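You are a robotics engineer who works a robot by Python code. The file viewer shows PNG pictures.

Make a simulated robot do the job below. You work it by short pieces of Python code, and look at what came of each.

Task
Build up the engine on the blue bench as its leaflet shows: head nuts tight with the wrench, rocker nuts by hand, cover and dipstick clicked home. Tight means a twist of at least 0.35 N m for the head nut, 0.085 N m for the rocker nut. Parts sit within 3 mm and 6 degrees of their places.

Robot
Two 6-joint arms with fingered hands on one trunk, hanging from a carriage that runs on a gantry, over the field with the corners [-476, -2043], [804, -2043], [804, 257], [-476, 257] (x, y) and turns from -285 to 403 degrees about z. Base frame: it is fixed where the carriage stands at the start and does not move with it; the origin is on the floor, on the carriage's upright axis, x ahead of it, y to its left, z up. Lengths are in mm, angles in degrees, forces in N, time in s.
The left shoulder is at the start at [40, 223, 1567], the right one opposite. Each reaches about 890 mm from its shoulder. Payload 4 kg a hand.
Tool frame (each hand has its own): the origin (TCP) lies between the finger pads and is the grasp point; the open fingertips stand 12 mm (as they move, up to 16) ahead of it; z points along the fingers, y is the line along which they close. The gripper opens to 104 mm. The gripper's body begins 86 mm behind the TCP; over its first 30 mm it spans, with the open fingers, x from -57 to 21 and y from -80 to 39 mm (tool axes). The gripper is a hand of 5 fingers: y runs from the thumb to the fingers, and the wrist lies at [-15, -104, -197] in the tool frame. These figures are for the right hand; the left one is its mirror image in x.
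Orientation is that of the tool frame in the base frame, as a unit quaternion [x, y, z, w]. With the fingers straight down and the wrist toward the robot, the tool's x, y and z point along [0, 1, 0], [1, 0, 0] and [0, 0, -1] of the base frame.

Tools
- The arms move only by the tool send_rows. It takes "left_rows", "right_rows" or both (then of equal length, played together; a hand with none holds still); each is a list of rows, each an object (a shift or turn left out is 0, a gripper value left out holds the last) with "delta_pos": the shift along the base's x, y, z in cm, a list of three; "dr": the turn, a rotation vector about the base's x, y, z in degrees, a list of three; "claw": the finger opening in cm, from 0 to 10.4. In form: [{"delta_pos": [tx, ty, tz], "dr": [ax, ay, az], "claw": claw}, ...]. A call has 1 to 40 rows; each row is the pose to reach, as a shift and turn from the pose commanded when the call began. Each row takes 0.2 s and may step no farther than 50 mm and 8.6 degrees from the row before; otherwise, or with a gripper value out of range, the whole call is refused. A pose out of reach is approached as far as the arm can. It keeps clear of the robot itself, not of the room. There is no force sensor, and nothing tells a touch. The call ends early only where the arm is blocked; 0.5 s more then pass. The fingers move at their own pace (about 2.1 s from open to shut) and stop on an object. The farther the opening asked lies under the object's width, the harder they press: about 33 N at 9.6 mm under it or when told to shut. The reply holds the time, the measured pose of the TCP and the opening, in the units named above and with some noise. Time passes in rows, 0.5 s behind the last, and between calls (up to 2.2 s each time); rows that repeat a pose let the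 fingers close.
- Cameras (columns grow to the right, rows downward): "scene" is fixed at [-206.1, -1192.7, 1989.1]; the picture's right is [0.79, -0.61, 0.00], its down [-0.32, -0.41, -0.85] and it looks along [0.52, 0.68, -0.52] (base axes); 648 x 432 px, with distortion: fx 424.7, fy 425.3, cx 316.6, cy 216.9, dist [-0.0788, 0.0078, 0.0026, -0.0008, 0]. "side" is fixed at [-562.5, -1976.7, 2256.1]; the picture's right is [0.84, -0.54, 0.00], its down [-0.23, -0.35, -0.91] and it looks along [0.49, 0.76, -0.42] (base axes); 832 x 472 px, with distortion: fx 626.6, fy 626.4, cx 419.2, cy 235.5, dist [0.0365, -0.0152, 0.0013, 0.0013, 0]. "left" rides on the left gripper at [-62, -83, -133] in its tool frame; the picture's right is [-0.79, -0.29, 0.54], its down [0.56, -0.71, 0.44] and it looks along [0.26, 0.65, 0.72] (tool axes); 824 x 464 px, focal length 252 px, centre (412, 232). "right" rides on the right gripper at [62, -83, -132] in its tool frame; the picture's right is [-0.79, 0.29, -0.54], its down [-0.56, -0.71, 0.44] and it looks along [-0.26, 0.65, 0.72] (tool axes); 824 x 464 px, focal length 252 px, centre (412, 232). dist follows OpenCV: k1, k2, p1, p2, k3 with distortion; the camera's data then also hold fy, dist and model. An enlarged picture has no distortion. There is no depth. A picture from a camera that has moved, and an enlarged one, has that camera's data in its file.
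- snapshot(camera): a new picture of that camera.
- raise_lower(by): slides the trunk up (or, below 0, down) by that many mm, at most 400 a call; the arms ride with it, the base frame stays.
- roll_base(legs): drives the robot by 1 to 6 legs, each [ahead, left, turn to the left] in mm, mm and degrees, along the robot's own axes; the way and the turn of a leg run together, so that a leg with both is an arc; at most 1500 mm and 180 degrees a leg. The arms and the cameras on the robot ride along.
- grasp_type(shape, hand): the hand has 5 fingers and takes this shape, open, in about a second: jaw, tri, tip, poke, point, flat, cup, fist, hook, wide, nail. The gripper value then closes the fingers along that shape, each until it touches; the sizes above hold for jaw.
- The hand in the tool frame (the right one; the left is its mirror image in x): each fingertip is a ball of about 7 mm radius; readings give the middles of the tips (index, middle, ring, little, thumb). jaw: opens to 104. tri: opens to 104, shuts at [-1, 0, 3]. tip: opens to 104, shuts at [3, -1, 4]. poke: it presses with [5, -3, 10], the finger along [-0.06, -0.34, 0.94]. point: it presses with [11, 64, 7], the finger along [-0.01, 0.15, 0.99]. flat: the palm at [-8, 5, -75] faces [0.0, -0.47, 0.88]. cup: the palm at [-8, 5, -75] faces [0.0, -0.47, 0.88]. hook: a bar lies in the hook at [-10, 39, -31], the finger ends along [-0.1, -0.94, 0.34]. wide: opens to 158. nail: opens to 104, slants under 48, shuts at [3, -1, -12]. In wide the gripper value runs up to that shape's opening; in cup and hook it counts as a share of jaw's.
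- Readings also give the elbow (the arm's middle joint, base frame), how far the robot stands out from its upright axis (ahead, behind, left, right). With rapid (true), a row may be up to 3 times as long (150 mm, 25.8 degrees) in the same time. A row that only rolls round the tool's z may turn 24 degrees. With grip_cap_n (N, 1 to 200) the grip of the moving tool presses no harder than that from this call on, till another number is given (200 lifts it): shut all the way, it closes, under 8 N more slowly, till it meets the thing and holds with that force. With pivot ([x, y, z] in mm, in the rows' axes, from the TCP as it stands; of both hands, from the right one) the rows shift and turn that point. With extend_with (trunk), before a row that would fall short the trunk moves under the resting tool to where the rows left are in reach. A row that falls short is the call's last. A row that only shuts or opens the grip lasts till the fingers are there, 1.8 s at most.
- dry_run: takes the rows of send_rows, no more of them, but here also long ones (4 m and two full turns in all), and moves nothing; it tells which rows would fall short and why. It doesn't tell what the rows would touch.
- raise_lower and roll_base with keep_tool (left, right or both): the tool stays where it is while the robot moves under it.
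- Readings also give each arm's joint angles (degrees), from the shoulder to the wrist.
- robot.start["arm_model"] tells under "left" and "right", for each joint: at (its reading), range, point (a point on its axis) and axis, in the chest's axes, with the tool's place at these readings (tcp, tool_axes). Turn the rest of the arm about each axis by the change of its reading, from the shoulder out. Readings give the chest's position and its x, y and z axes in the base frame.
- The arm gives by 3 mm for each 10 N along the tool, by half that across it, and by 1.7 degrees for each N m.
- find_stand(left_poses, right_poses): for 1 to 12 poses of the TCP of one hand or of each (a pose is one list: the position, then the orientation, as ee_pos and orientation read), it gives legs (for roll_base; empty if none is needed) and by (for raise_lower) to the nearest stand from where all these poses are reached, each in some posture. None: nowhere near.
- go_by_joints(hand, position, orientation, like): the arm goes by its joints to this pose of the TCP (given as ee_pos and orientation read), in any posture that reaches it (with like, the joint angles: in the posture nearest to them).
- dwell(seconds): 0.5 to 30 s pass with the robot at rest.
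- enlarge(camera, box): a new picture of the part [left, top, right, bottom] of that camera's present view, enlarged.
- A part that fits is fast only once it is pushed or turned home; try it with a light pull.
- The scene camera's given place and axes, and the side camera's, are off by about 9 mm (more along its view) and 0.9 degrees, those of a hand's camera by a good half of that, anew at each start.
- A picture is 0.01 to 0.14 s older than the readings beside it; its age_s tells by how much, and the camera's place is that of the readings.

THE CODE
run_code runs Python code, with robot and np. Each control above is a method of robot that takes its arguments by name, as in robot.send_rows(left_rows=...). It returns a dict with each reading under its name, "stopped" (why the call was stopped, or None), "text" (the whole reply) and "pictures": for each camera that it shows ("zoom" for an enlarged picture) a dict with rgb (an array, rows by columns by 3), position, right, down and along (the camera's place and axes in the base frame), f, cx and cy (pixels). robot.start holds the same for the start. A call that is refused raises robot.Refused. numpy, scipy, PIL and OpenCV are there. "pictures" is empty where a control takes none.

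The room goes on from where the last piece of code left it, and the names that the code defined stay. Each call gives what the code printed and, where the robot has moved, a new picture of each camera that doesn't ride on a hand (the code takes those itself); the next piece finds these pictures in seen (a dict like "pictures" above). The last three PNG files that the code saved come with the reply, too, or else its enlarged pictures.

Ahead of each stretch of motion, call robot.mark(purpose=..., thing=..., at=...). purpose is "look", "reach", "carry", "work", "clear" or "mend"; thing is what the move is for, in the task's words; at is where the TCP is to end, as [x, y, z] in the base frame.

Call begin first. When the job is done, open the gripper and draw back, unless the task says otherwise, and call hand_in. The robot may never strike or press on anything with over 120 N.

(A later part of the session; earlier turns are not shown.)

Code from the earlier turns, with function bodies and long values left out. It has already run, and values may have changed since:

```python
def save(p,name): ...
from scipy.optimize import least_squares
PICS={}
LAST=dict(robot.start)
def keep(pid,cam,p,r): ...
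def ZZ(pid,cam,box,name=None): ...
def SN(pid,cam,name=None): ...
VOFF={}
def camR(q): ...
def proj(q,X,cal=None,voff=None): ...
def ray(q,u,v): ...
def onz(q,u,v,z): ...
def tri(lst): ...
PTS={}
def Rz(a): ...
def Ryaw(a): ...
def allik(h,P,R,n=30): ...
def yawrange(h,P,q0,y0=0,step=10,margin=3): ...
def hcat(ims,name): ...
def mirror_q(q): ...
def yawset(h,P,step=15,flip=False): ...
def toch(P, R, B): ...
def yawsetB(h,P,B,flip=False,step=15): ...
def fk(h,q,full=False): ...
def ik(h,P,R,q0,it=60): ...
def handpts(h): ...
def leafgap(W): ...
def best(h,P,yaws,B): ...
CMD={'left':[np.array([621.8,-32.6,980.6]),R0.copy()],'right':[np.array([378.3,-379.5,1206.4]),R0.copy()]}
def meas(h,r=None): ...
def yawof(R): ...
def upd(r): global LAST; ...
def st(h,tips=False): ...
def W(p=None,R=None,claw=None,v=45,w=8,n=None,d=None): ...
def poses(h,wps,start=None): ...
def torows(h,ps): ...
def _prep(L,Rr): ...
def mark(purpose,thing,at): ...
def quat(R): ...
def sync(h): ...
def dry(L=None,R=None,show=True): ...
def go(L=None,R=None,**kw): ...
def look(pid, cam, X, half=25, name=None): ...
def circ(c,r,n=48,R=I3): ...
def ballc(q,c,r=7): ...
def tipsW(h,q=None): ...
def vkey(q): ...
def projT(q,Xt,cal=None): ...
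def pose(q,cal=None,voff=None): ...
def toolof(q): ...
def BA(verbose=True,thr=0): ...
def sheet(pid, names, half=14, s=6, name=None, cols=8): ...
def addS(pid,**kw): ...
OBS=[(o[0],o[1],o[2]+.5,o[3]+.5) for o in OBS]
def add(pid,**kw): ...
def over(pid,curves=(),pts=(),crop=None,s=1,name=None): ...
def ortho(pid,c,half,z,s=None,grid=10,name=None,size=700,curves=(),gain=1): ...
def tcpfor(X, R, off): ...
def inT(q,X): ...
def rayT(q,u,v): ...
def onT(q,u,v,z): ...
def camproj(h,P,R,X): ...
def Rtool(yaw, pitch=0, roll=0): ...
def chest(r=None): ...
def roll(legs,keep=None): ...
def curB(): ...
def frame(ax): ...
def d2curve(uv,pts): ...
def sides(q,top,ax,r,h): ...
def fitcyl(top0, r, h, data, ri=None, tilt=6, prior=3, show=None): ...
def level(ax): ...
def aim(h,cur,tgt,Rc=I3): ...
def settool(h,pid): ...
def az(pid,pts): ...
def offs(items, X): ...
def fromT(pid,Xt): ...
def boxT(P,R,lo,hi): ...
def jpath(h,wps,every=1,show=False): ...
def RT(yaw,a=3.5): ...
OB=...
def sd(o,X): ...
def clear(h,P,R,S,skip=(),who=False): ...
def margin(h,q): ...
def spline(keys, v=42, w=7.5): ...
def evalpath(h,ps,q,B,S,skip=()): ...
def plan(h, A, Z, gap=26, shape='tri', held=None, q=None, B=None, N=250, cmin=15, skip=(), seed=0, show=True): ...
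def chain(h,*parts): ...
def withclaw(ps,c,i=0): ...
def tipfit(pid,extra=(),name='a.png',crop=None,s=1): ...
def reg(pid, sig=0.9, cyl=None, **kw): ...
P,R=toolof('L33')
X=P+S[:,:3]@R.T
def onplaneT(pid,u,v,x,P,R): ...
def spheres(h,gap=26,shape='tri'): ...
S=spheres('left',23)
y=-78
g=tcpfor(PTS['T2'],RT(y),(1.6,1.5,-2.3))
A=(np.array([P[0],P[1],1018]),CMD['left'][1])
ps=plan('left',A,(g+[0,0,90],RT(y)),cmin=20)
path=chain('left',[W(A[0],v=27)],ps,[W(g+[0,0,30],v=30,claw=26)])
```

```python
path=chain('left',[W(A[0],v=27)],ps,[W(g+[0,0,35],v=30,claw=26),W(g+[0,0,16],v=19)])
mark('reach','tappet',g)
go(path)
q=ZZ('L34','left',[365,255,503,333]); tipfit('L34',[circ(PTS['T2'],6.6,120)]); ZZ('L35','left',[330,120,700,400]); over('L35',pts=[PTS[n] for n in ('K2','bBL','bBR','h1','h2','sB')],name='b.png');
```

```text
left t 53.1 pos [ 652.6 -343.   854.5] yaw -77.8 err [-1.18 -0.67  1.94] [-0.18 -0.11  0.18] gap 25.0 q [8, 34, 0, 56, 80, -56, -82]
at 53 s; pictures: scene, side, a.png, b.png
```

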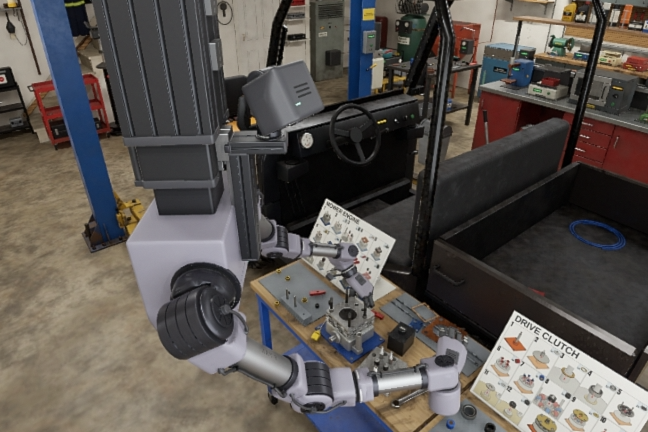

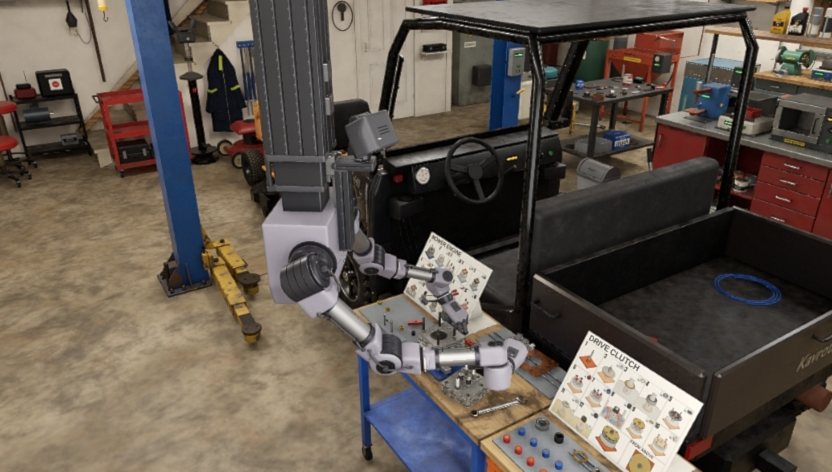

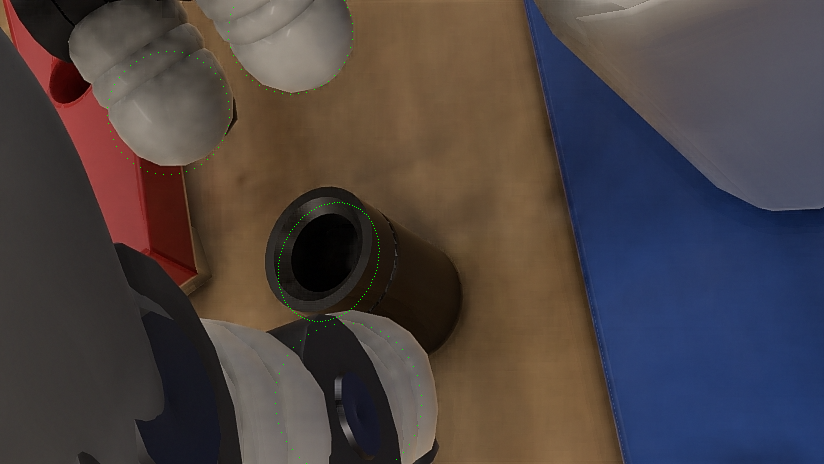

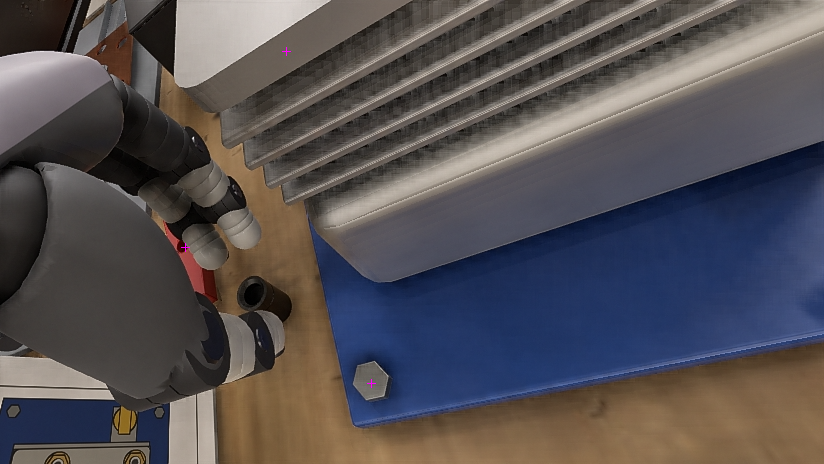

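```python
add('L34',T2=(319,250),K2=(68,82)); add('L35',bBL=(371,380))
BA(['T2','K2','bBL','h1','sB','T1'],thr=1.5)
print(toolof('L34')[0],CMD['left'][0],inT('L34',PTS['T2']))
over('L34',[circ(PTS['T2'],7,150),circ(PTS['T2']-[0,0,20],7,150),circ(PTS['T2'],5.7,150)],crop=(240,160,490,380),s=3,name='a.png');
```

```text
scene [ -0.37   1.86 -16.79] [ 0.16 -0.04  0.33]
side [ 0.36  2.63 -2.57] [-0.62 -0.01 -0.14]
left [ 1.49  0.47 10.14] [ 0.58 -0.23 -0.08]
right [-1.19  1.03  1.61] [-0.47  0.11  0.05]
K2 [ 696.62 -384.66  833.99] [('S2', 1.6), ('R2', 1.6)]
T1 [491.62 -89.53 845.49] [('S1', 2.1)]
T2 [ 655.99 -344.44  838.85] []
bBL [ 620.87 -305.94  830.42] [('L35', 1.7)]
h1 [ 593.85 -381.31  934.56] []
sB [ 572.47 -350.54  996.3 ] []
[ 653.45 -344.11  852.84] [ 653.78 -342.33  852.56] [ 2.41 -0.08 14.01]
at 53 s; pictures: a.png
```

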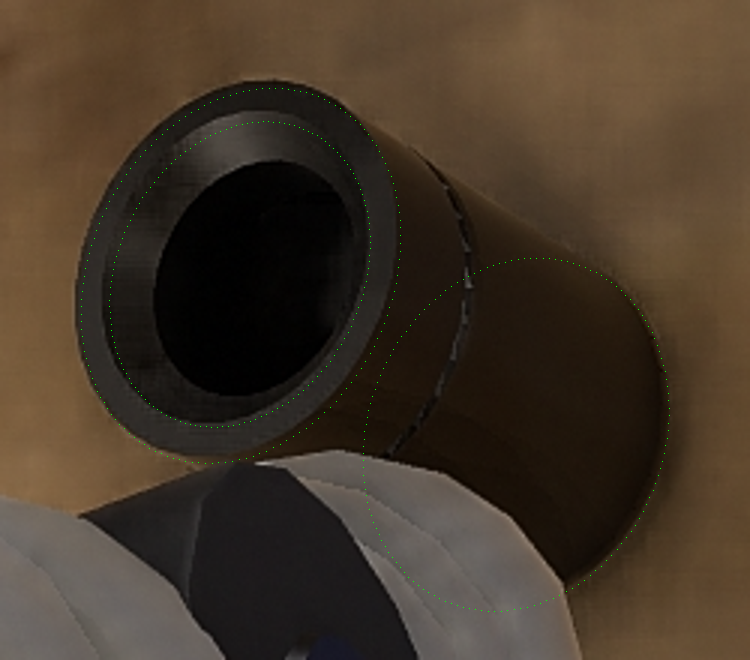

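```python
settool('left','L34')
g=tcpfor(PTS['T2'],CMD['left'][1],(1.7,1.3,-2.3))
go([W(g+[0,0,8],n=1),W(g,n=1),W(n=1),W(claw=0,n=1)],cap=15); st('left',True)
ZZ('L36','left',[365,255,503,333],'a.png')
PTS['h2']=np.array([594.0,-414.9,934.3])
yH=-20; Z=(tcpfor(PTS['h1']+[0,0,6],RT(yH,4.5),(2.2,-0.6,17.5)),RT(yH,4.5))
A=(CMD['left'][0]+[0,0,100],CMD['left'][1])
ps=plan('left',A,(Z[0]+[0,0,62],Z[1]),gap=7,held=[[2,0,11,9]],cmin=16)
print([clear('left',Z[0]+[0,0,dz],Z[1],spheres('left',7),who=True,skip=('engine',)) for dz in(60,40,20,0,-10)])
```

```text
left t 55.3 pos [ 654.1 -344.3  837.6] yaw -77.7 err [ 0.01 -0.64  1.13] [-0.08  0.02  0.29] gap 5.0 q [12, 33, 0, 48, 80, -56, -87]
left t 55.3 pos [ 654.1 -344.3  837.6] yaw -77.7 err [ 0.01 -0.64  1.13] [-0.08  0.02  0.29] gap 5.0 q [12, 33, 0, 48, 80, -56, -87]
   tips [[-5.8, 11.2, 3.6], [9.9, 10.2, 4.0], [25.9, -6.2, -56.8], [42.5, -10.0, -63.4], [-0.5, -11.1, 2.9]]
plan rows 8 margin 18.0 clear 16.5 (want 16.0) step 16 q [-22.  29.   0. 117.   4. -57.  36.] via [[3.0, 1.0, 0.0, 4.0], [3.0, 0.0, 2.0, 0.0]]
[(np.float64(25.5), 'sB'), (np.float64(18.2), 'sB'), (np.float64(11.4), 'sB'), (np.float64(9.9), 'sB'), (np.float64(7.2), 'sB')]
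at 55 s; pictures: scene, side, a.png
```

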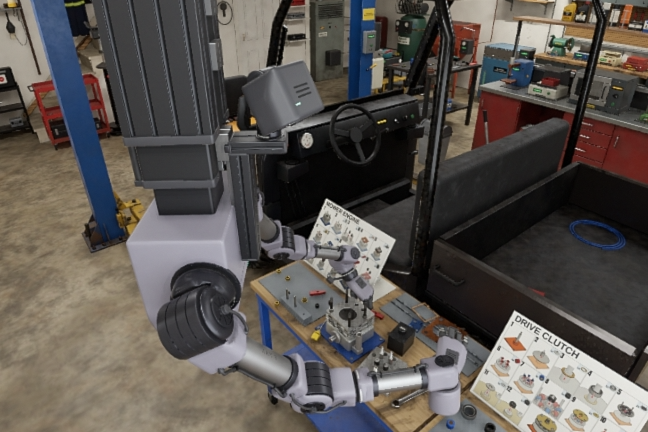

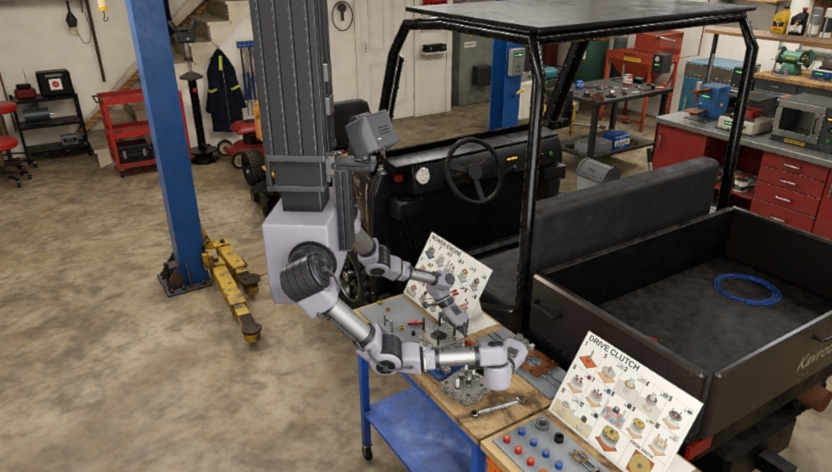

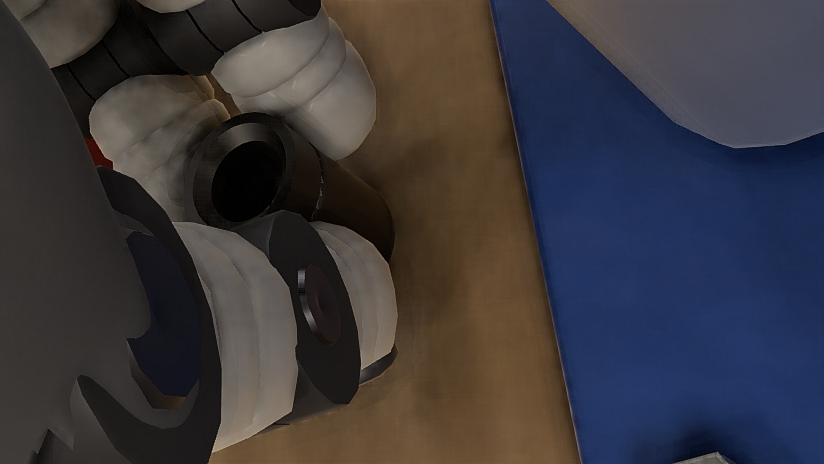

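```python
mark('carry','tappet',Z[0]-[0,0,10])
go(chain('left',[W(A[0]-[0,0,80],v=20),W(A[0],v=40)],ps,[W(Z[0]+[0,0,12],v=25),W(Z[0]+[0,0,2],v=10)]))
a=look('R20','right',PTS['h1']+[0,0,10],22,'a.png'); b=ZZ('L37','left',[365,255,503,333],'b.png'); look('C12','scene',PTS['h1']+[0,0,10],20,'c.png');
```

```text
left t 58.5 pos [ 592.1 -384.2  960.7] yaw -19.9 err [-0.27 -1.09  0.65] [-0.02  0.06  0.11] gap 3.2 q [-20, 22, 0, 106, 1, -48, 32]
at 59 s; pictures: scene, side, a.png, b.png, c.png
```

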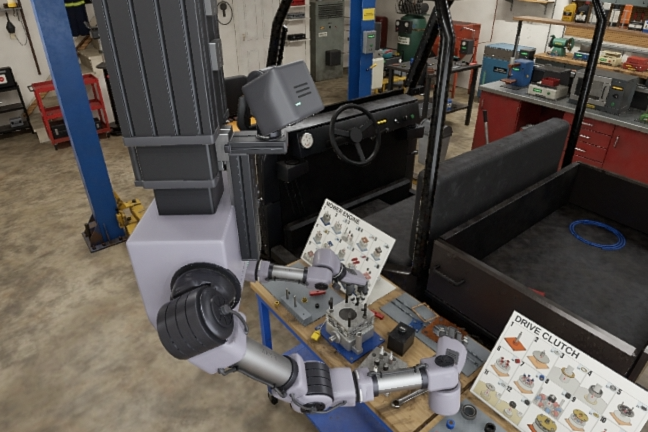

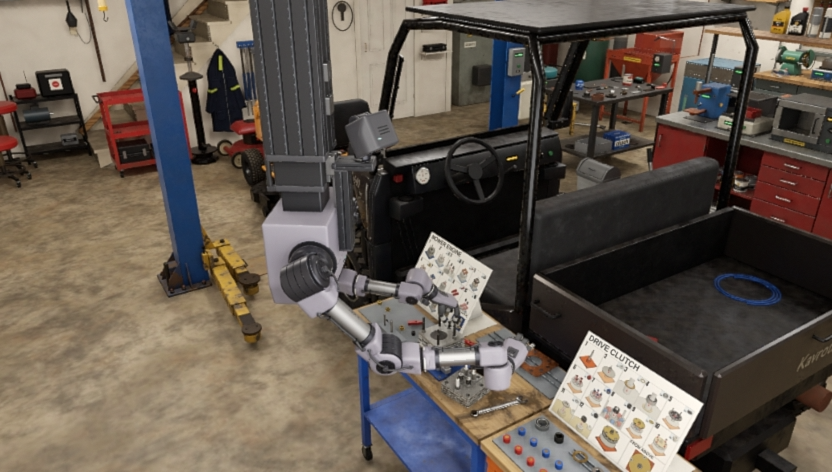

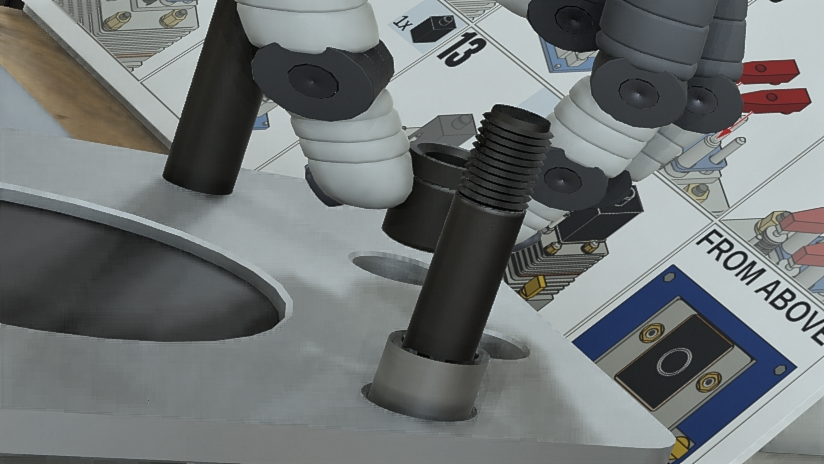

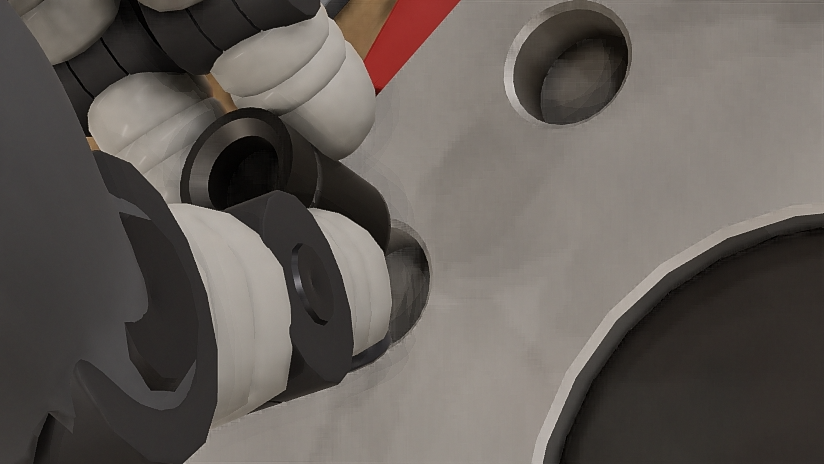

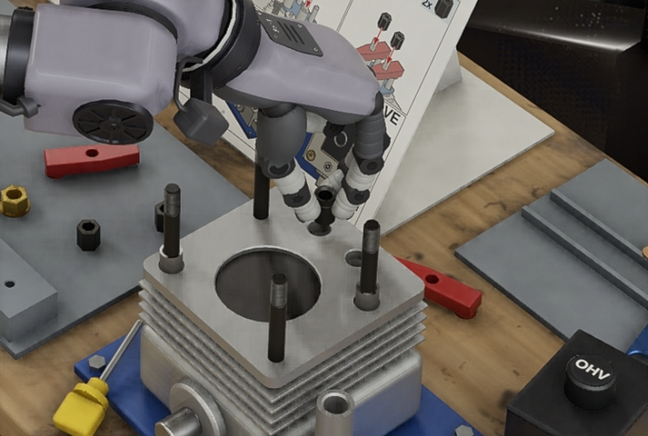

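```python
def reg(pid,sig=0.9,cyl=None,cir=None,**kw):
    if kw: add(pid,**kw)
    q=PICS[pid]; pose(q); vk=q['vk']; l=[o for o in OBS if o[0]==pid and o[1] in PTS]
    def res(x):
        VOFF[vk]=x; out=[x[:3]/sig,x[3:]/np.radians(.08)]+[(proj(o[0],PTS[o[1]])-o[2:])/1.2 for o in l]
        for (X,r,pts) in (cyl or []):
            s=[d2curve(proj(pid,c),np.array(pts)+.5) for c in sides(pid,np.array(X),np.array([0,0,1.]),r,80)]; out.append(np.where(np.abs(s[0])<np.abs(s[1]),s[0],s[1])/1.5)
        for (X,r,pts) in (cir or []): out.append(d2curve(proj(pid,circ(X,r,90)),np.array(pts)+.5)/1.5)
        return np.concatenate(out)
    s=least_squares(res,np.zeros(6),x_scale=[1,1,1,.002,.002,.002],loss='soft_l1'); VOFF[vk]=s.x; print(pid,'off',s.x[:3],np.degrees(s.x[3:]),'res',s.fun[6:].round(1))
def fitcirc(pid,pts,z,r=None):
    X=np.array([onz(pid,u+.5,v+.5,z) for u,v in pts])[:,:2]
    s=least_squares(lambda x:np.linalg.norm(X-x[:2],axis=1)-(r or x[2])+0*x[2],np.r_[X.mean(0),r or 8]); return np.r_[s.x[:2],z],(r or s.x[2]),s.fun.round(2)
ZD=934.3
h2p=[(504,80),(632,50),(560,128),(600,112),(520,115),(525,25)]; h1p=[(432,270),(415,228),(420,322)]
print(fitcirc('L37',h2p,ZD),PTS['h1'],PTS['h2'],PTS['sC'])
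PTS['h1'][2]=ZD; PTS['cbC']=np.r_[PTS['sC'][:2],ZD]; PTS['cbA']=np.r_[PTS['sA'][:2],ZD]
rh=fitcirc('L37',h2p,ZD)[1]
reg('L37',cir=[(PTS['h2'],rh,h2p),(PTS['h1'],rh,h1p)])
reg('R20',sC=(522,117),cir=[(PTS['h1'],rh,[(349,257),(385,251),(400,281)]),(PTS['h2'],rh,[(530,351)])])
top,ax=fitcyl(toolof('L37')[0]+[0,0,2],7.0,20,{'L37':{'top':[(245,108),(292,155),(180,190),(200,137),(275,117)],'bot':[(390,235),(380,195)],'side':[(345,165)]},
  'R20':{'bot':[(382,228),(400,243),(432,252)],'side':[(388,213)],'top':[(413,146),(440,143),(470,151)]}},show='a.png')
print(inT('L37',top),inT('L37',top-20*ax),PTS['h1'],toolof('L37')[0],CMD['left'][0])
```

```text
(array([ 595.71, -416.71,  934.3 ]), np.float64(7.99787254207439), array([-0.  ,  0.04,  0.01, -0.05,  0.04, -0.02])) [ 593.85 -381.31  934.56] [ 594.  -414.9  934.3] [ 573.12 -445.7   996.41]
L37 off [-1.01  1.7  -0.9 ] [0.01 0.02 0.01] res [-0.4  0.1 -0.2 -0.5 -0.2 -0.4 -1.3 -0.   0.3]
R20 off [-0.26 -0.32 -0.04] [-0.05  0.04  0.02] res [ 0.9 -2.  -0.4  1.  -0.7  0.3]
top [ 595.07 -383.63  962.95] bottom [ 595.58 -383.26  942.96] tilt [-1.45 -1.05] rms 0.78
[ 0.15  2.32 -4.34] [ 0.73  1.12 15.61] [ 593.85 -381.31  934.3 ] [ 593.16 -383.11  958.44] [ 592.37 -383.11  960.05]
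at 59 s; pictures: a.png
```

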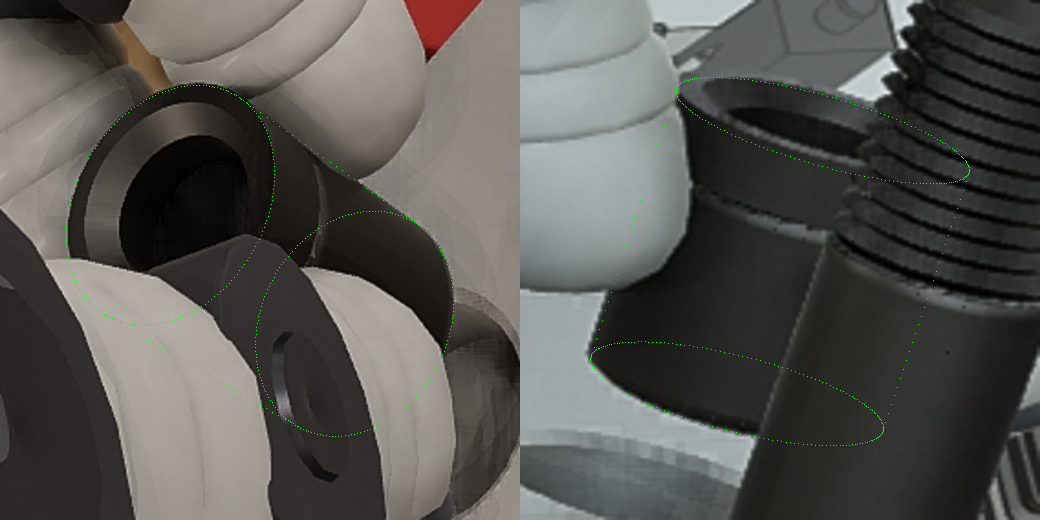

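```python
settool('left','L37')
P,R=aim('left',top-20*ax,PTS['h1']+[0,0,3.5],level(ax))
go([W(P,R,n=1),W(d=(0,0,-6.3),n=3)])
a=look('R21','right',PTS['h1']+[0,0,10],22); b=ZZ('L38','left',[365,255,503,333]); hcat([a['rgb'],b['rgb']],'a.png');
```

```text
left t 59.6 pos [ 590.  -380.8  950.9] yaw -19.7 err [-1.82  0.08  3.87] [ 0.01 -0.14  0.15] gap 3.2 q [-20, 23, 0, 105, 3, -46, 32]
at 60 s; pictures: scene, side, a.png
```

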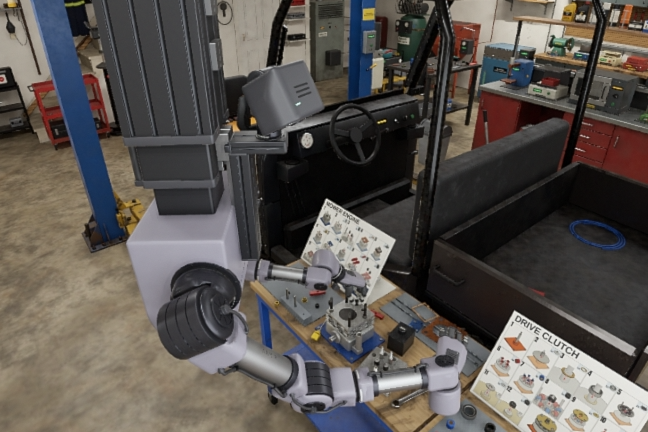

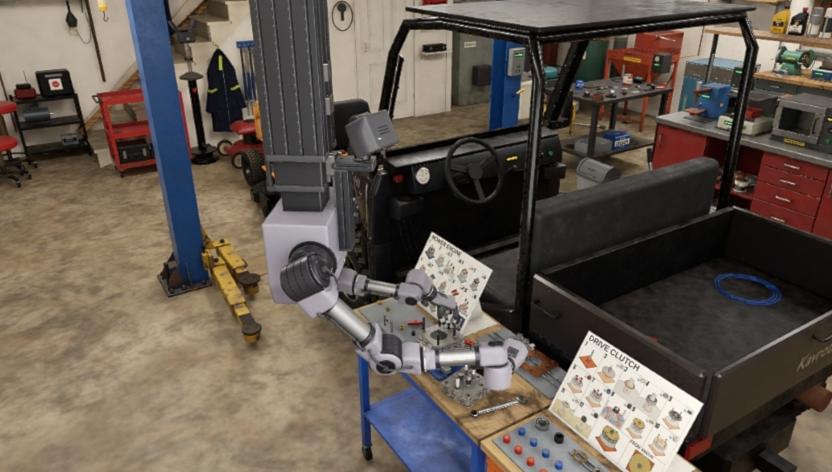

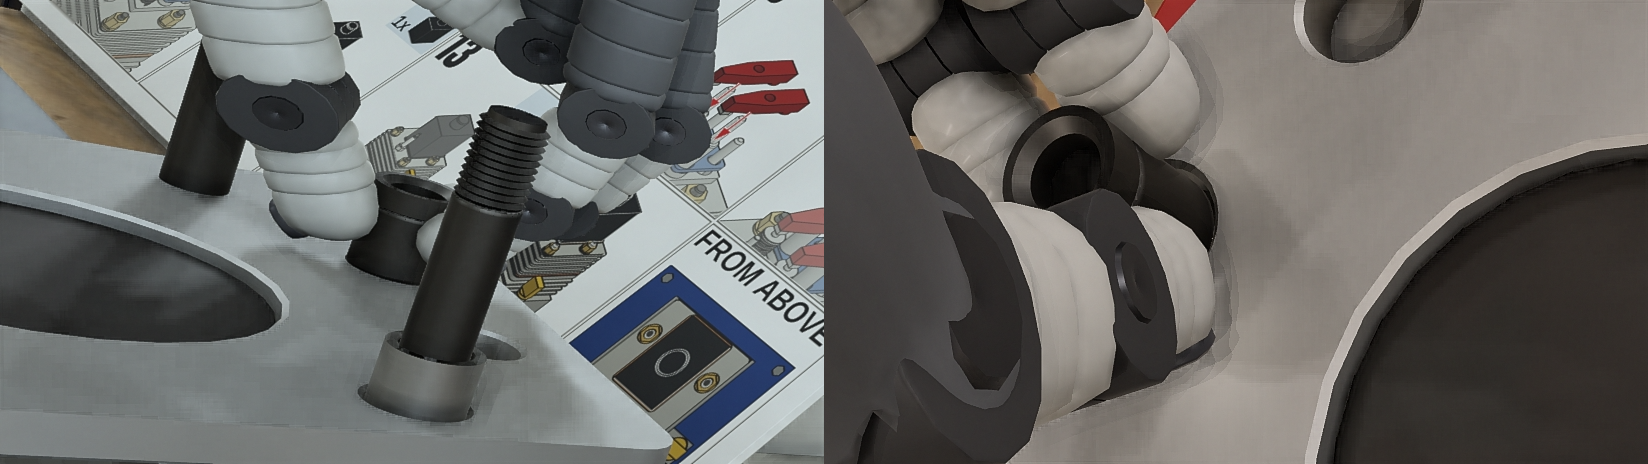

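```python
reg('R21',sC=(518,117),cir=[(PTS['h2'],rh,[(526,352)])])
reg('L38',cir=[(PTS['h2'],rh,[(521,62),(470,15),(598,0),(487,50),(570,42)]),(PTS['h1'],rh,[(394,215),(370,168)])])
top,ax=fitcyl(toolof('L38')[0]+[0,0,4],7.0,20,{'L38':{'top':[(245,105),(291,152),(179,187),(199,134),(274,114)]},
  'R21':{'side':[(352,243)],'top':[(378,177),(410,175),(440,184)]}},show='a.png')
print(PTS['h1'],toolof('L38')[0],CMD['left'][0])
```

```text
R21 off [-0.12 -0.04 -0.09] [-0.01  0.02  0.01] res [ 0.4 -0.1  0.8]
L38 off [-0.69  0.28 -1.87] [0.01 0.02 0.  ] res [ 0.  -1.3 -0.2 -0.7 -0.6 -0.1 -3.7]
top [ 591.72 -380.78  954.36] bottom [ 593.11 -382.48  934.48] tilt [-3.99  4.91] rms 1.14
[ 593.85 -381.31  934.3 ] [ 591.6  -379.91  947.75] [ 591.82 -380.88  947.03]
at 60 s; pictures: a.png
```

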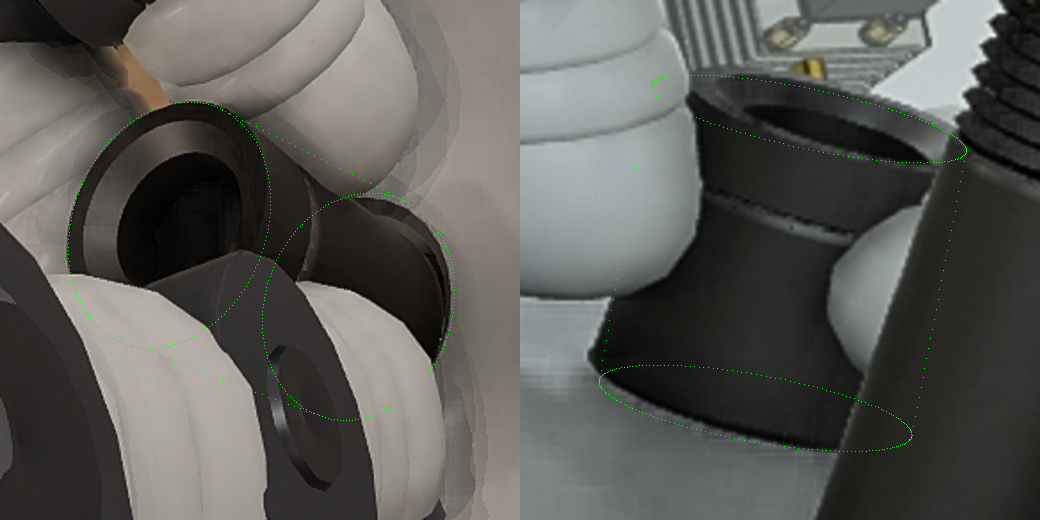

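```python
tT,bT=np.array([0.15,2.32,-4.34]),np.array([0.73,1.12,15.61])
def posefit(pid_own,views,parts):
    pass
P0,R_=toolof('L38')
for dz in(0,1,2,3):
    pass
ims=[over('R21',[circ(PTS['h1'],8,200),(circ(fromT('L38',bT),7,200),(255,0,0)),(circ(fromT('L38',tT),7,200),(255,0,0))],crop=(320,150,480,310),s=4),
     over('L38',[circ(PTS['h1'],8,200),(circ(fromT('L38',bT),7,200),(255,0,0)),(circ(fromT('L38',tT),7,200),(255,0,0))],crop=(170,70,420,320),s=2.56)]
hcat([(255*(np.array(i)/255.)**.6).astype(np.uint8) for i in ims],'a.png'); print(fromT('L38',bT),fromT('L38',tT))
```

```text
[ 593.7  -380.28  932.23] [ 593.61 -380.37  952.23]
at 60 s; pictures: a.png
```

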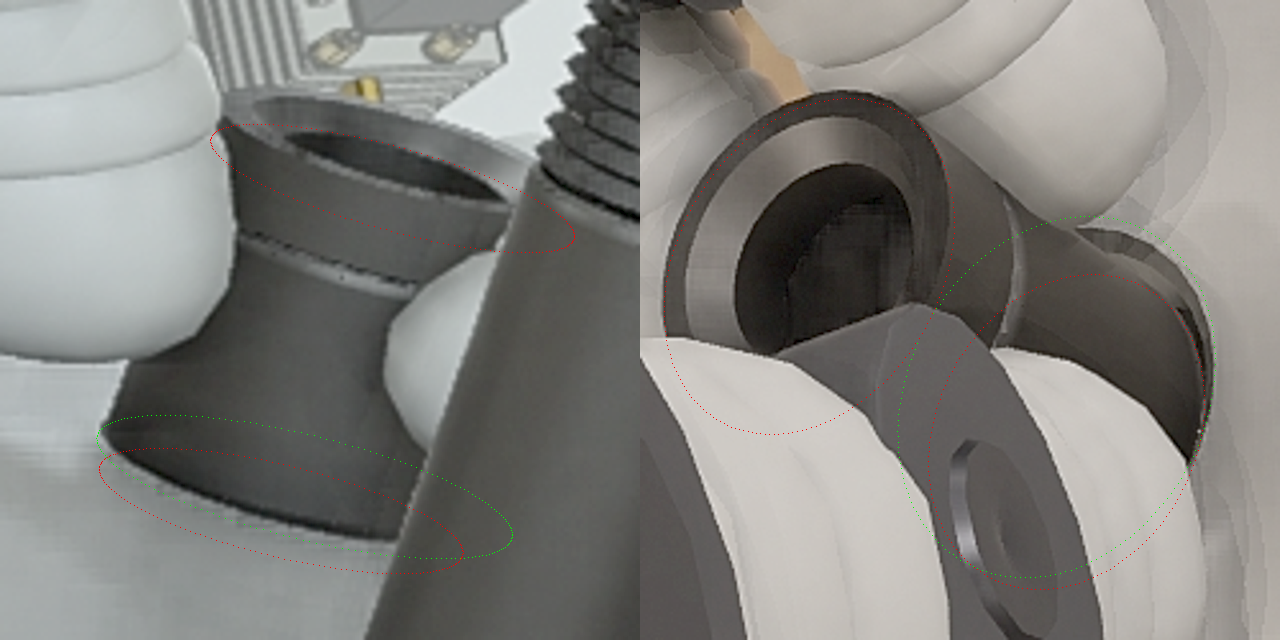

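```python
go([W(d=(0.45,-0.85,0.8),n=1),W(d=(0,0,-1.3),n=1)])
a=look('R22','right',PTS['h1']+[0,0,10],22); b=ZZ('L39','left',[365,255,503,333]); hcat([a['rgb'],b['rgb']],'a.png');
```

```text
left t 60.3 pos [ 591.3 -380.6  948.2] yaw -19.8 err [-0.97  1.13  1.67] [0.04 0.02 0.06] gap 3.2 q [-20, 23, 0, 104, 3, -46, 31]
at 60 s; pictures: scene, side, a.png
```

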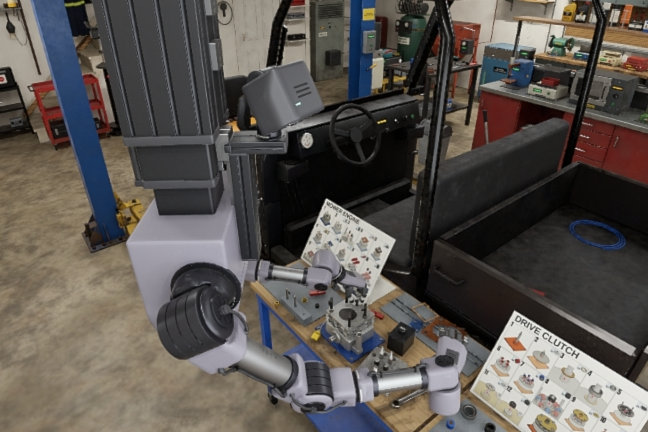

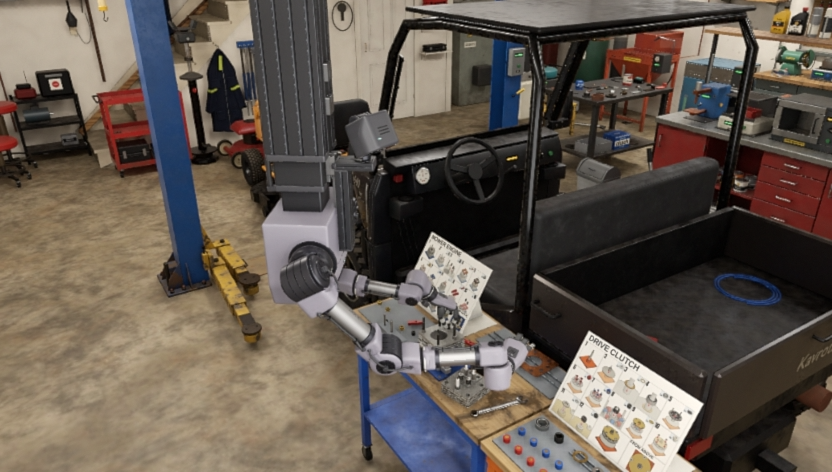

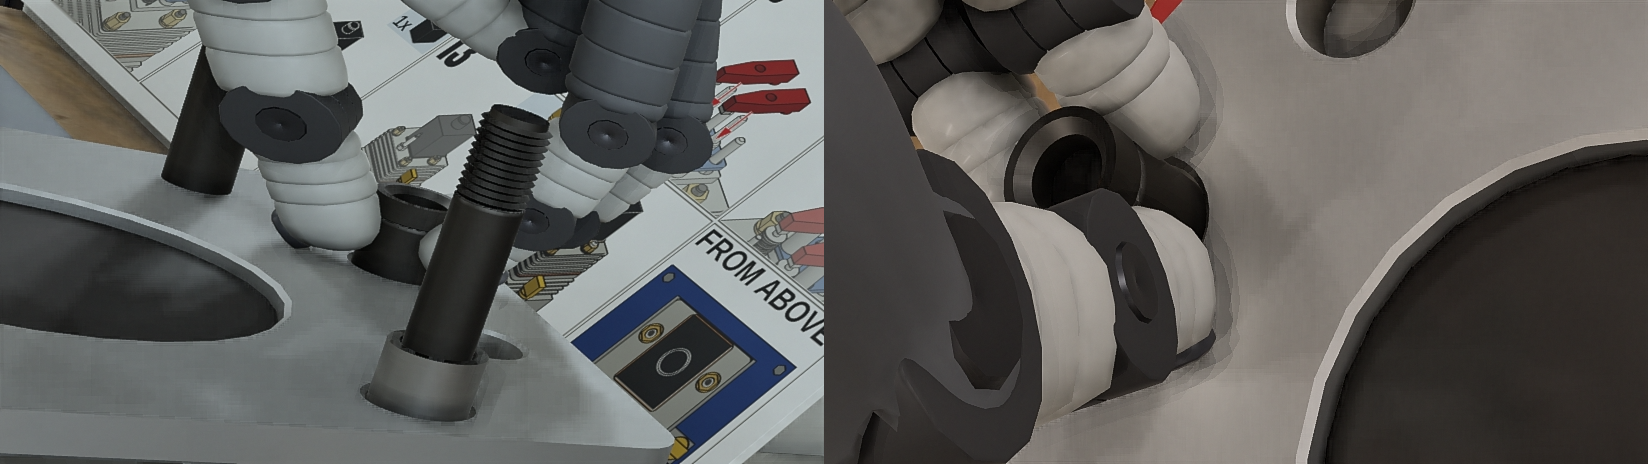

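```python
mark('clear','tappet',CMD['left'][0]+[0,0,70])
go([W(claw=21,n=1),W(d=(0,0,14),v=7)])
a=look('R23','right',PTS['h1']+[0,0,10],22); b=ZZ('L40','left',[365,255,503,333]); hcat([a['rgb'],b['rgb']],'a.png');
```

```text
left t 62.1 pos [ 591.3 -381.2  964.1] yaw -19.8 err [-0.97  0.53  3.57] [ 0.2  -0.01  0.06] gap 23.1 q [-20, 24, 0, 107, 4, -49, 32]
at 62 s; pictures: scene, side, a.png
```

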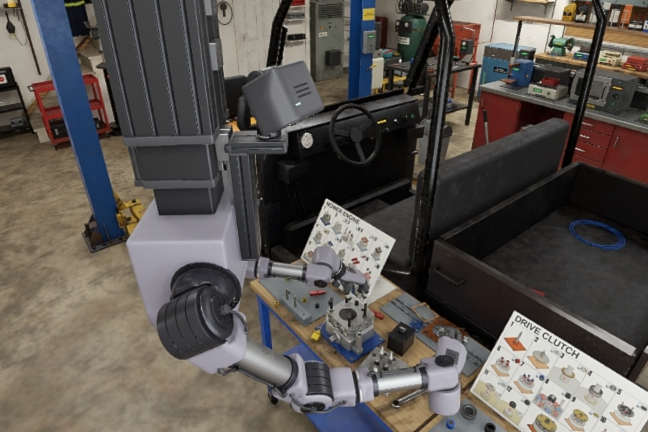

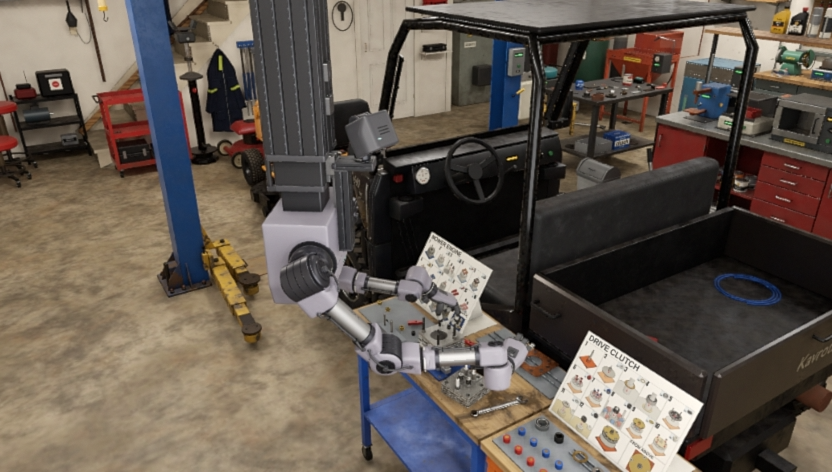

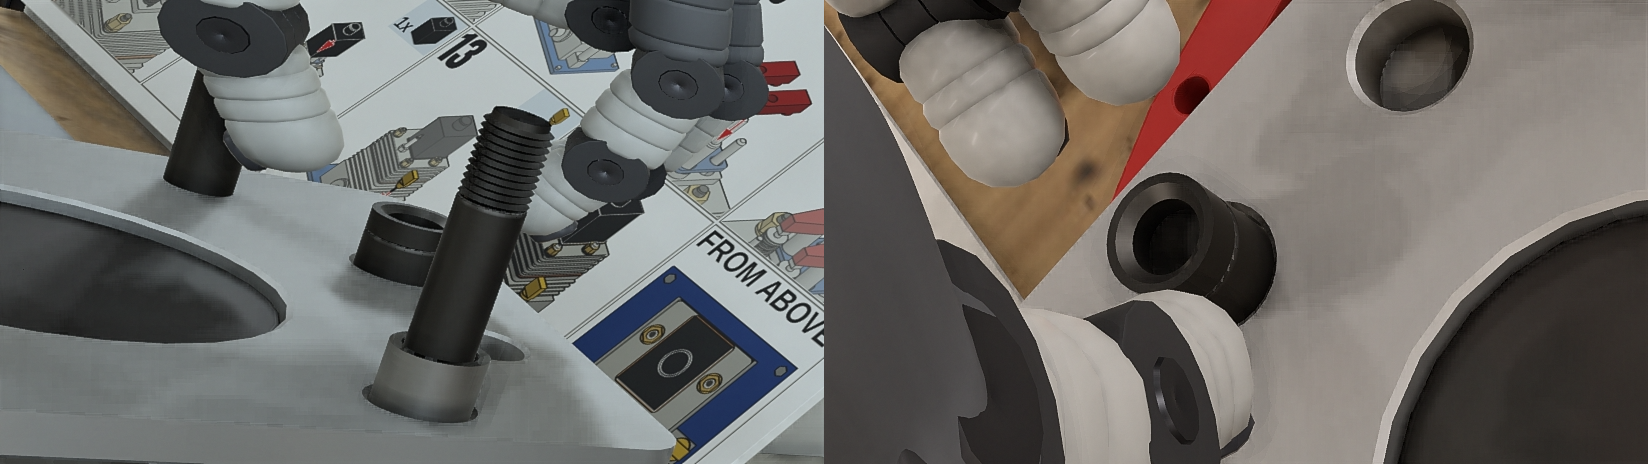

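```python
h2p=[(521,65),(585,112),(649,42),(625,95),(540,25)]
reg('L40',cir=[(PTS['h2'],rh,h2p),(PTS['h1'],rh,[(452,255),(435,220),(435,310)])],K2=(367,95))
def atxy(pid,u,v,xy):
    p,d=ray(pid,u+.5,v+.5); t=(np.array(xy[:2])-p[:2])@d[:2]/(d[:2]@d[:2]); return p+t*d
print(atxy('L40',335,233,PTS['h1']),toolof('L40')[0],CMD['left'][0])
I=over('L40',[(circ(PTS['h2']-[0,0,d],7.4,150),c) for d,c in((8,(255,0,0)),(10,(0,255,0)),(12,(0,200,255)))]+[circ(PTS['h1']+[0,0,12],7,200)],crop=(260,0,700,340),s=2.5,name='a.png')
```

```text
L40 off [-1.2   0.36 -0.63] [ 0.02 -0.06  0.02] res [-3.3 -0.4 -0.3 -3.5  0.5 -0.9 -2.9 -0.7 -2.4 -0.4]
[ 593.83 -381.23  947.1 ] [ 591.62 -380.5   962.28] [ 592.27 -381.73  960.53]
at 62 s; pictures: a.png
```

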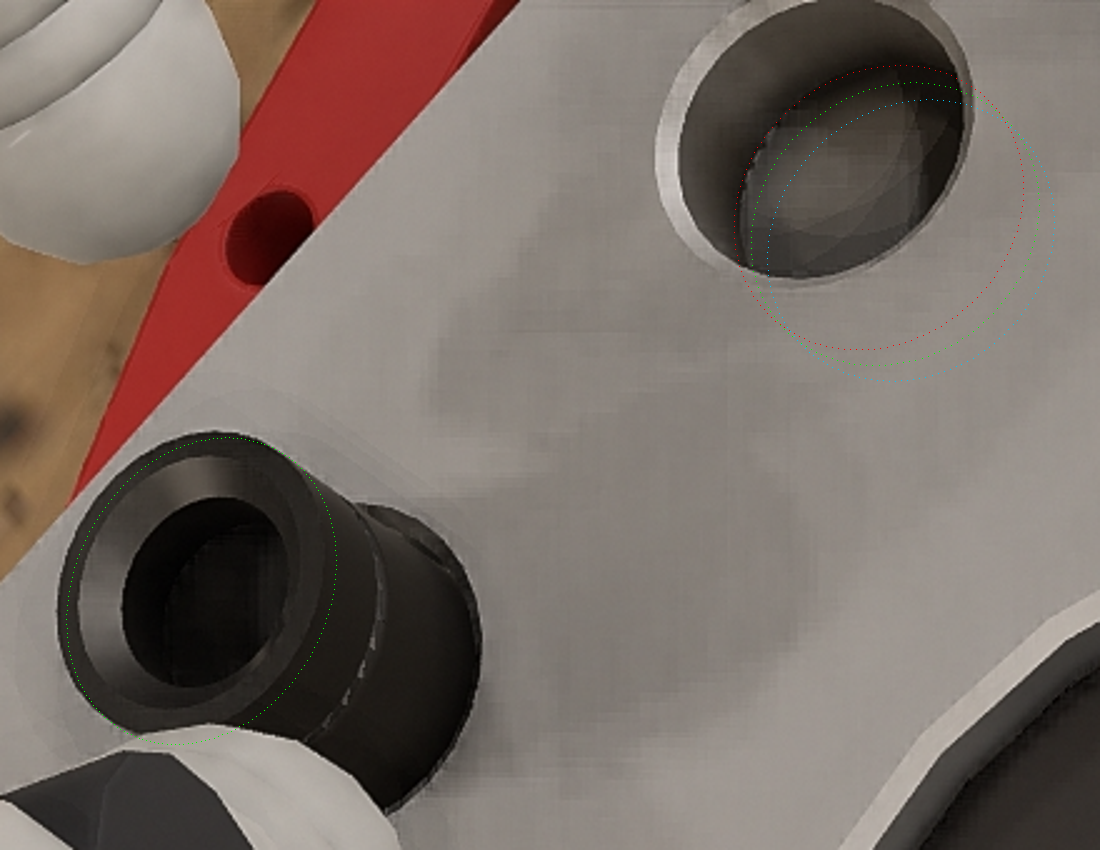

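```python
CMD['left'][0]=toolof('L40')[0]*.5+CMD['left'][0]*.5
OB['T_1']=('c',(593.9,-381.3,930),(593.9,-381.3,941),8)
print(onz('R4',976.5-824,333.5,847),onz('L15',346.5,312.5,847),onz('L18',262.5,235.5,847),onz('L18',340.5,209.5,847))
OB['holder']=('b',(467.3,-174,836),(19.7,77.5,11.3),0)
S=spheres('left',23)
for y in list(range(-60,1,10))+list(range(70,161,10)):
    g=tcpfor(PTS['T1'],RT(y),(1.6,1.5,-2.3)); q,e=ik('left',*toch(g,RT(y),curB()),[-20,40,0,70,0,-50,y+40]); 
    if y<=0: q,e=ik('left',*toch(g,RT(y),curB()),[-35,50,0,60,120,-40,-90] if y<-30 else [-40,40,0,70,-60,-20,120])
    print('T1',y,[clear('left',g+[0,0,dz],RT(y),S,skip=('bench',),who=True) for dz in(0,20,40,60)],q.round(0),round(e,1),round(margin('left',q)))
```

```text
[448.38 -96.03 847.  ] [486.69 -95.95 847.  ] [487.03 -95.61 847.  ] [448.7  -95.46 847.  ]
T1 -60 [(np.float64(-2.8), 'holder'), (np.float64(6.0), 'holder'), (np.float64(14.3), 'P1'), (np.float64(14.9), 'P1')] [ -35.   53.    0.   58.  144.  -40. -113.] 0.0 12
T1 -50 [(np.float64(0.7), 'holder'), (np.float64(7.6), 'holder'), (np.float64(17.8), 'P1'), (np.float64(18.3), 'P1')] [ -39.   54.    0.   62.  152.  -31. -111.] 0.0 8
T1 -40 [(np.float64(4.1), 'holder'), (np.float64(9.8), 'holder'), (np.float64(21.3), 'P1'), (np.float64(21.7), 'P1')] [ -42.   54.    0.   65.  161.  -23. -111.] 0.0 -1
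T1 -30 [(np.float64(7.3), 'holder'), (np.float64(11.1), 'holder'), (np.float64(24.8), 'P1'), (np.float64(25.2), 'P1')] [ -47.   58.    0.   74. -164.   -9.  172.] 198.6 -4
T1 -20 [(np.float64(4.2), 'holder'), (np.float64(8.6), 'holder'), (np.float64(22.7), 'P1'), (np.float64(22.9), 'P1')] [ -46.   55.    0.   70. -162.   -9.  172.] 206.6 -4
T1 -10 [(np.float64(0.8), 'holder'), (np.float64(6.2), 'holder'), (np.float64(19.2), 'P1'), (np.float64(19.4), 'P1')] [ -46.   51.    0.   67. -136.   -8.  172.] 129.3 -4
T1 0 [(np.float64(-2.6), 'holder'), (np.float64(4.4), 'holder'), (np.float64(15.4), 'P1'), (np.float64(16.0), 'P1')] [-46.  45.   0.  66. -99. -10. 172.] 5.7 -4
T1 70 [(np.float64(-8.7), 'holder'), (np.float64(0.8), 'P1'), (np.float64(2.1), 'P1'), (np.float64(9.7), 'P1')] [-31.  28.   0.  81. -12. -68. 124.] 0.0 29
T1 80 [(np.float64(-5.2), 'holder'), (np.float64(3.5), 'holder'), (np.float64(7.5), 'P1'), (np.float64(12.5), 'P1')] [-27.  28.   0.  80.  -8. -74. 129.] 0.0 29
T1 90 [(np.float64(-1.8), 'holder'), (np.float64(4.8), 'holder'), (np.float64(12.9), 'P1'), (np.float64(15.6), 'P1')] [-24.  28.   0.  78.  -3. -80. 133.] 0.0 29
T1 100 [(np.float64(1.6), 'holder'), (np.float64(6.2), 'P1'), (np.float64(18.3), 'P1'), (np.float64(19.0), 'P1')] [-21.  29.   0.  75.   2. -85. 139.] 0.0 26
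T1 110 [(np.float64(-0.5), 'P1'), (np.float64(2.7), 'P1'), (np.float64(16.4), 'P1'), (np.float64(22.5), 'P1')] [-17.  30.   0.  73.   7. -90. 144.] 0.0 21
T1 120 [(np.float64(-3.6), 'P1'), (np.float64(0.6), 'P1'), (np.float64(15.4), 'P1'), (np.float64(25.9), 'P1')] [-14.  31.   0.  69.  13. -93. 150.] 0.0 18
T1 130 [(np.float64(-6.7), 'P1'), (np.float64(0.8), 'P1'), (np.float64(15.5), 'P1'), (np.float64(27.0), 'P1')] [-11.  32.   0.  66.  20. -96. 156.] 0.0 12
T1 140 [(np.float64(-4.6), 'P1'), (np.float64(1.9), 'P1'), (np.float64(15.7), 'P1'), (np.float64(23.7), 'P1')] [ -8.  33.   0.  62.  26. -97. 162.] 0.0 6
T1 150 [(np.float64(-5.3), 'P1'), (np.float64(-0.4), 'P1'), (np.float64(14.6), 'P1'), (np.float64(20.4), 'P1')] [ -6.  35.   0.  57.  32. -98. 168.] 0.0 0
T1 160 [(np.float64(-2.0), 'P1'), (np.float64(-0.4), 'P1'), (np.float64(14.3), 'P1'), (np.float64(17.1), 'P1')] [ -3.  36.   0.  53.  38. -98. 172.] 3.4 -4
at 62 s; pictures: none, as the robot has not moved
```

```python
def fkW(h,q,B):
    p,R=fk(h,q); return Rz(B[2])@p+[B[0],B[1],B[3]],Rz(B[2])@R
B=curB(); y=-30; g=tcpfor(PTS['T1'],RT(y),(1.6,1.5,-2.3))
q=np.array([-44,39,0,66,-1,17,45.])
for dz in(0,16,30,50,70,90):
    q,e=ik('left',*toch(g+[0,0,dz],RT(y),B),q); print(dz,q.round(1),round(e,2))
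P=CMD['left'][0]; A=(np.array([P[0],P[1],1016]),CMD['left'][1]); qA,_=ik('left',*toch(*A,B),LAST['left_joint angles']); print(qA)
for y in(-24,-27,-30,-33,-36):
    q=np.array([-44,39,0,66,-1,17,45.]); o=[]
    for dz in(0,16,30,50,70):
        q,e=ik('left',*toch(g+[0,0,dz],RT(y),B),q); o.append(q[4:].round(0).tolist())
    print(y,o)
```

```text
0 [-44.   39.4   0.   65.9  -0.8  16.9  45. ] 0.01
16 [-48.4  42.1   0.   73.   10.1  13.3  37.4] 0.0
30 [-53.7  48.1   0.   84.4  49.4   7.8   4.3] 0.04
50 [-60.6  59.    0.   92.2  91.6  11.6 -27.3] 0.0
70 [-66.   66.4   0.   96.3  99.8  18.2 -28.7] 14.15
90 [-57.5  84.    0.  119.2 101.3  45.2 -26. ] 382.9
[-22.4   30.74   0.   116.59   6.43 -55.84  37.09]
-24 [[37.0, 6.0, 14.0], [34.0, 7.0, 19.0], [34.0, 7.0, 21.0], [34.0, 7.0, 25.0], [34.0, 8.0, 28.0]]
-27 [[8.0, 13.0, 39.0], [44.0, 7.0, 9.0], [96.0, 8.0, -33.0], [104.0, 13.0, -36.0], [108.0, 20.0, -33.0]]
-30 [[-1.0, 17.0, 45.0], [10.0, 13.0, 37.0], [49.0, 8.0, 4.0], [92.0, 12.0, -27.0], [100.0, 18.0, -29.0]]
-33 [[-6.0, 21.0, 48.0], [1.0, 17.0, 44.0], [13.0, 14.0, 36.0], [70.0, 10.0, -11.0], [90.0, 17.0, -23.0]]
-36 [[-11.0, 24.0, 50.0], [-5.0, 21.0, 47.0], [3.0, 18.0, 42.0], [28.0, 13.0, 24.0], [76.0, 15.0, -14.0]]
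at 62 s; pictures: none, as the robot has not moved
```

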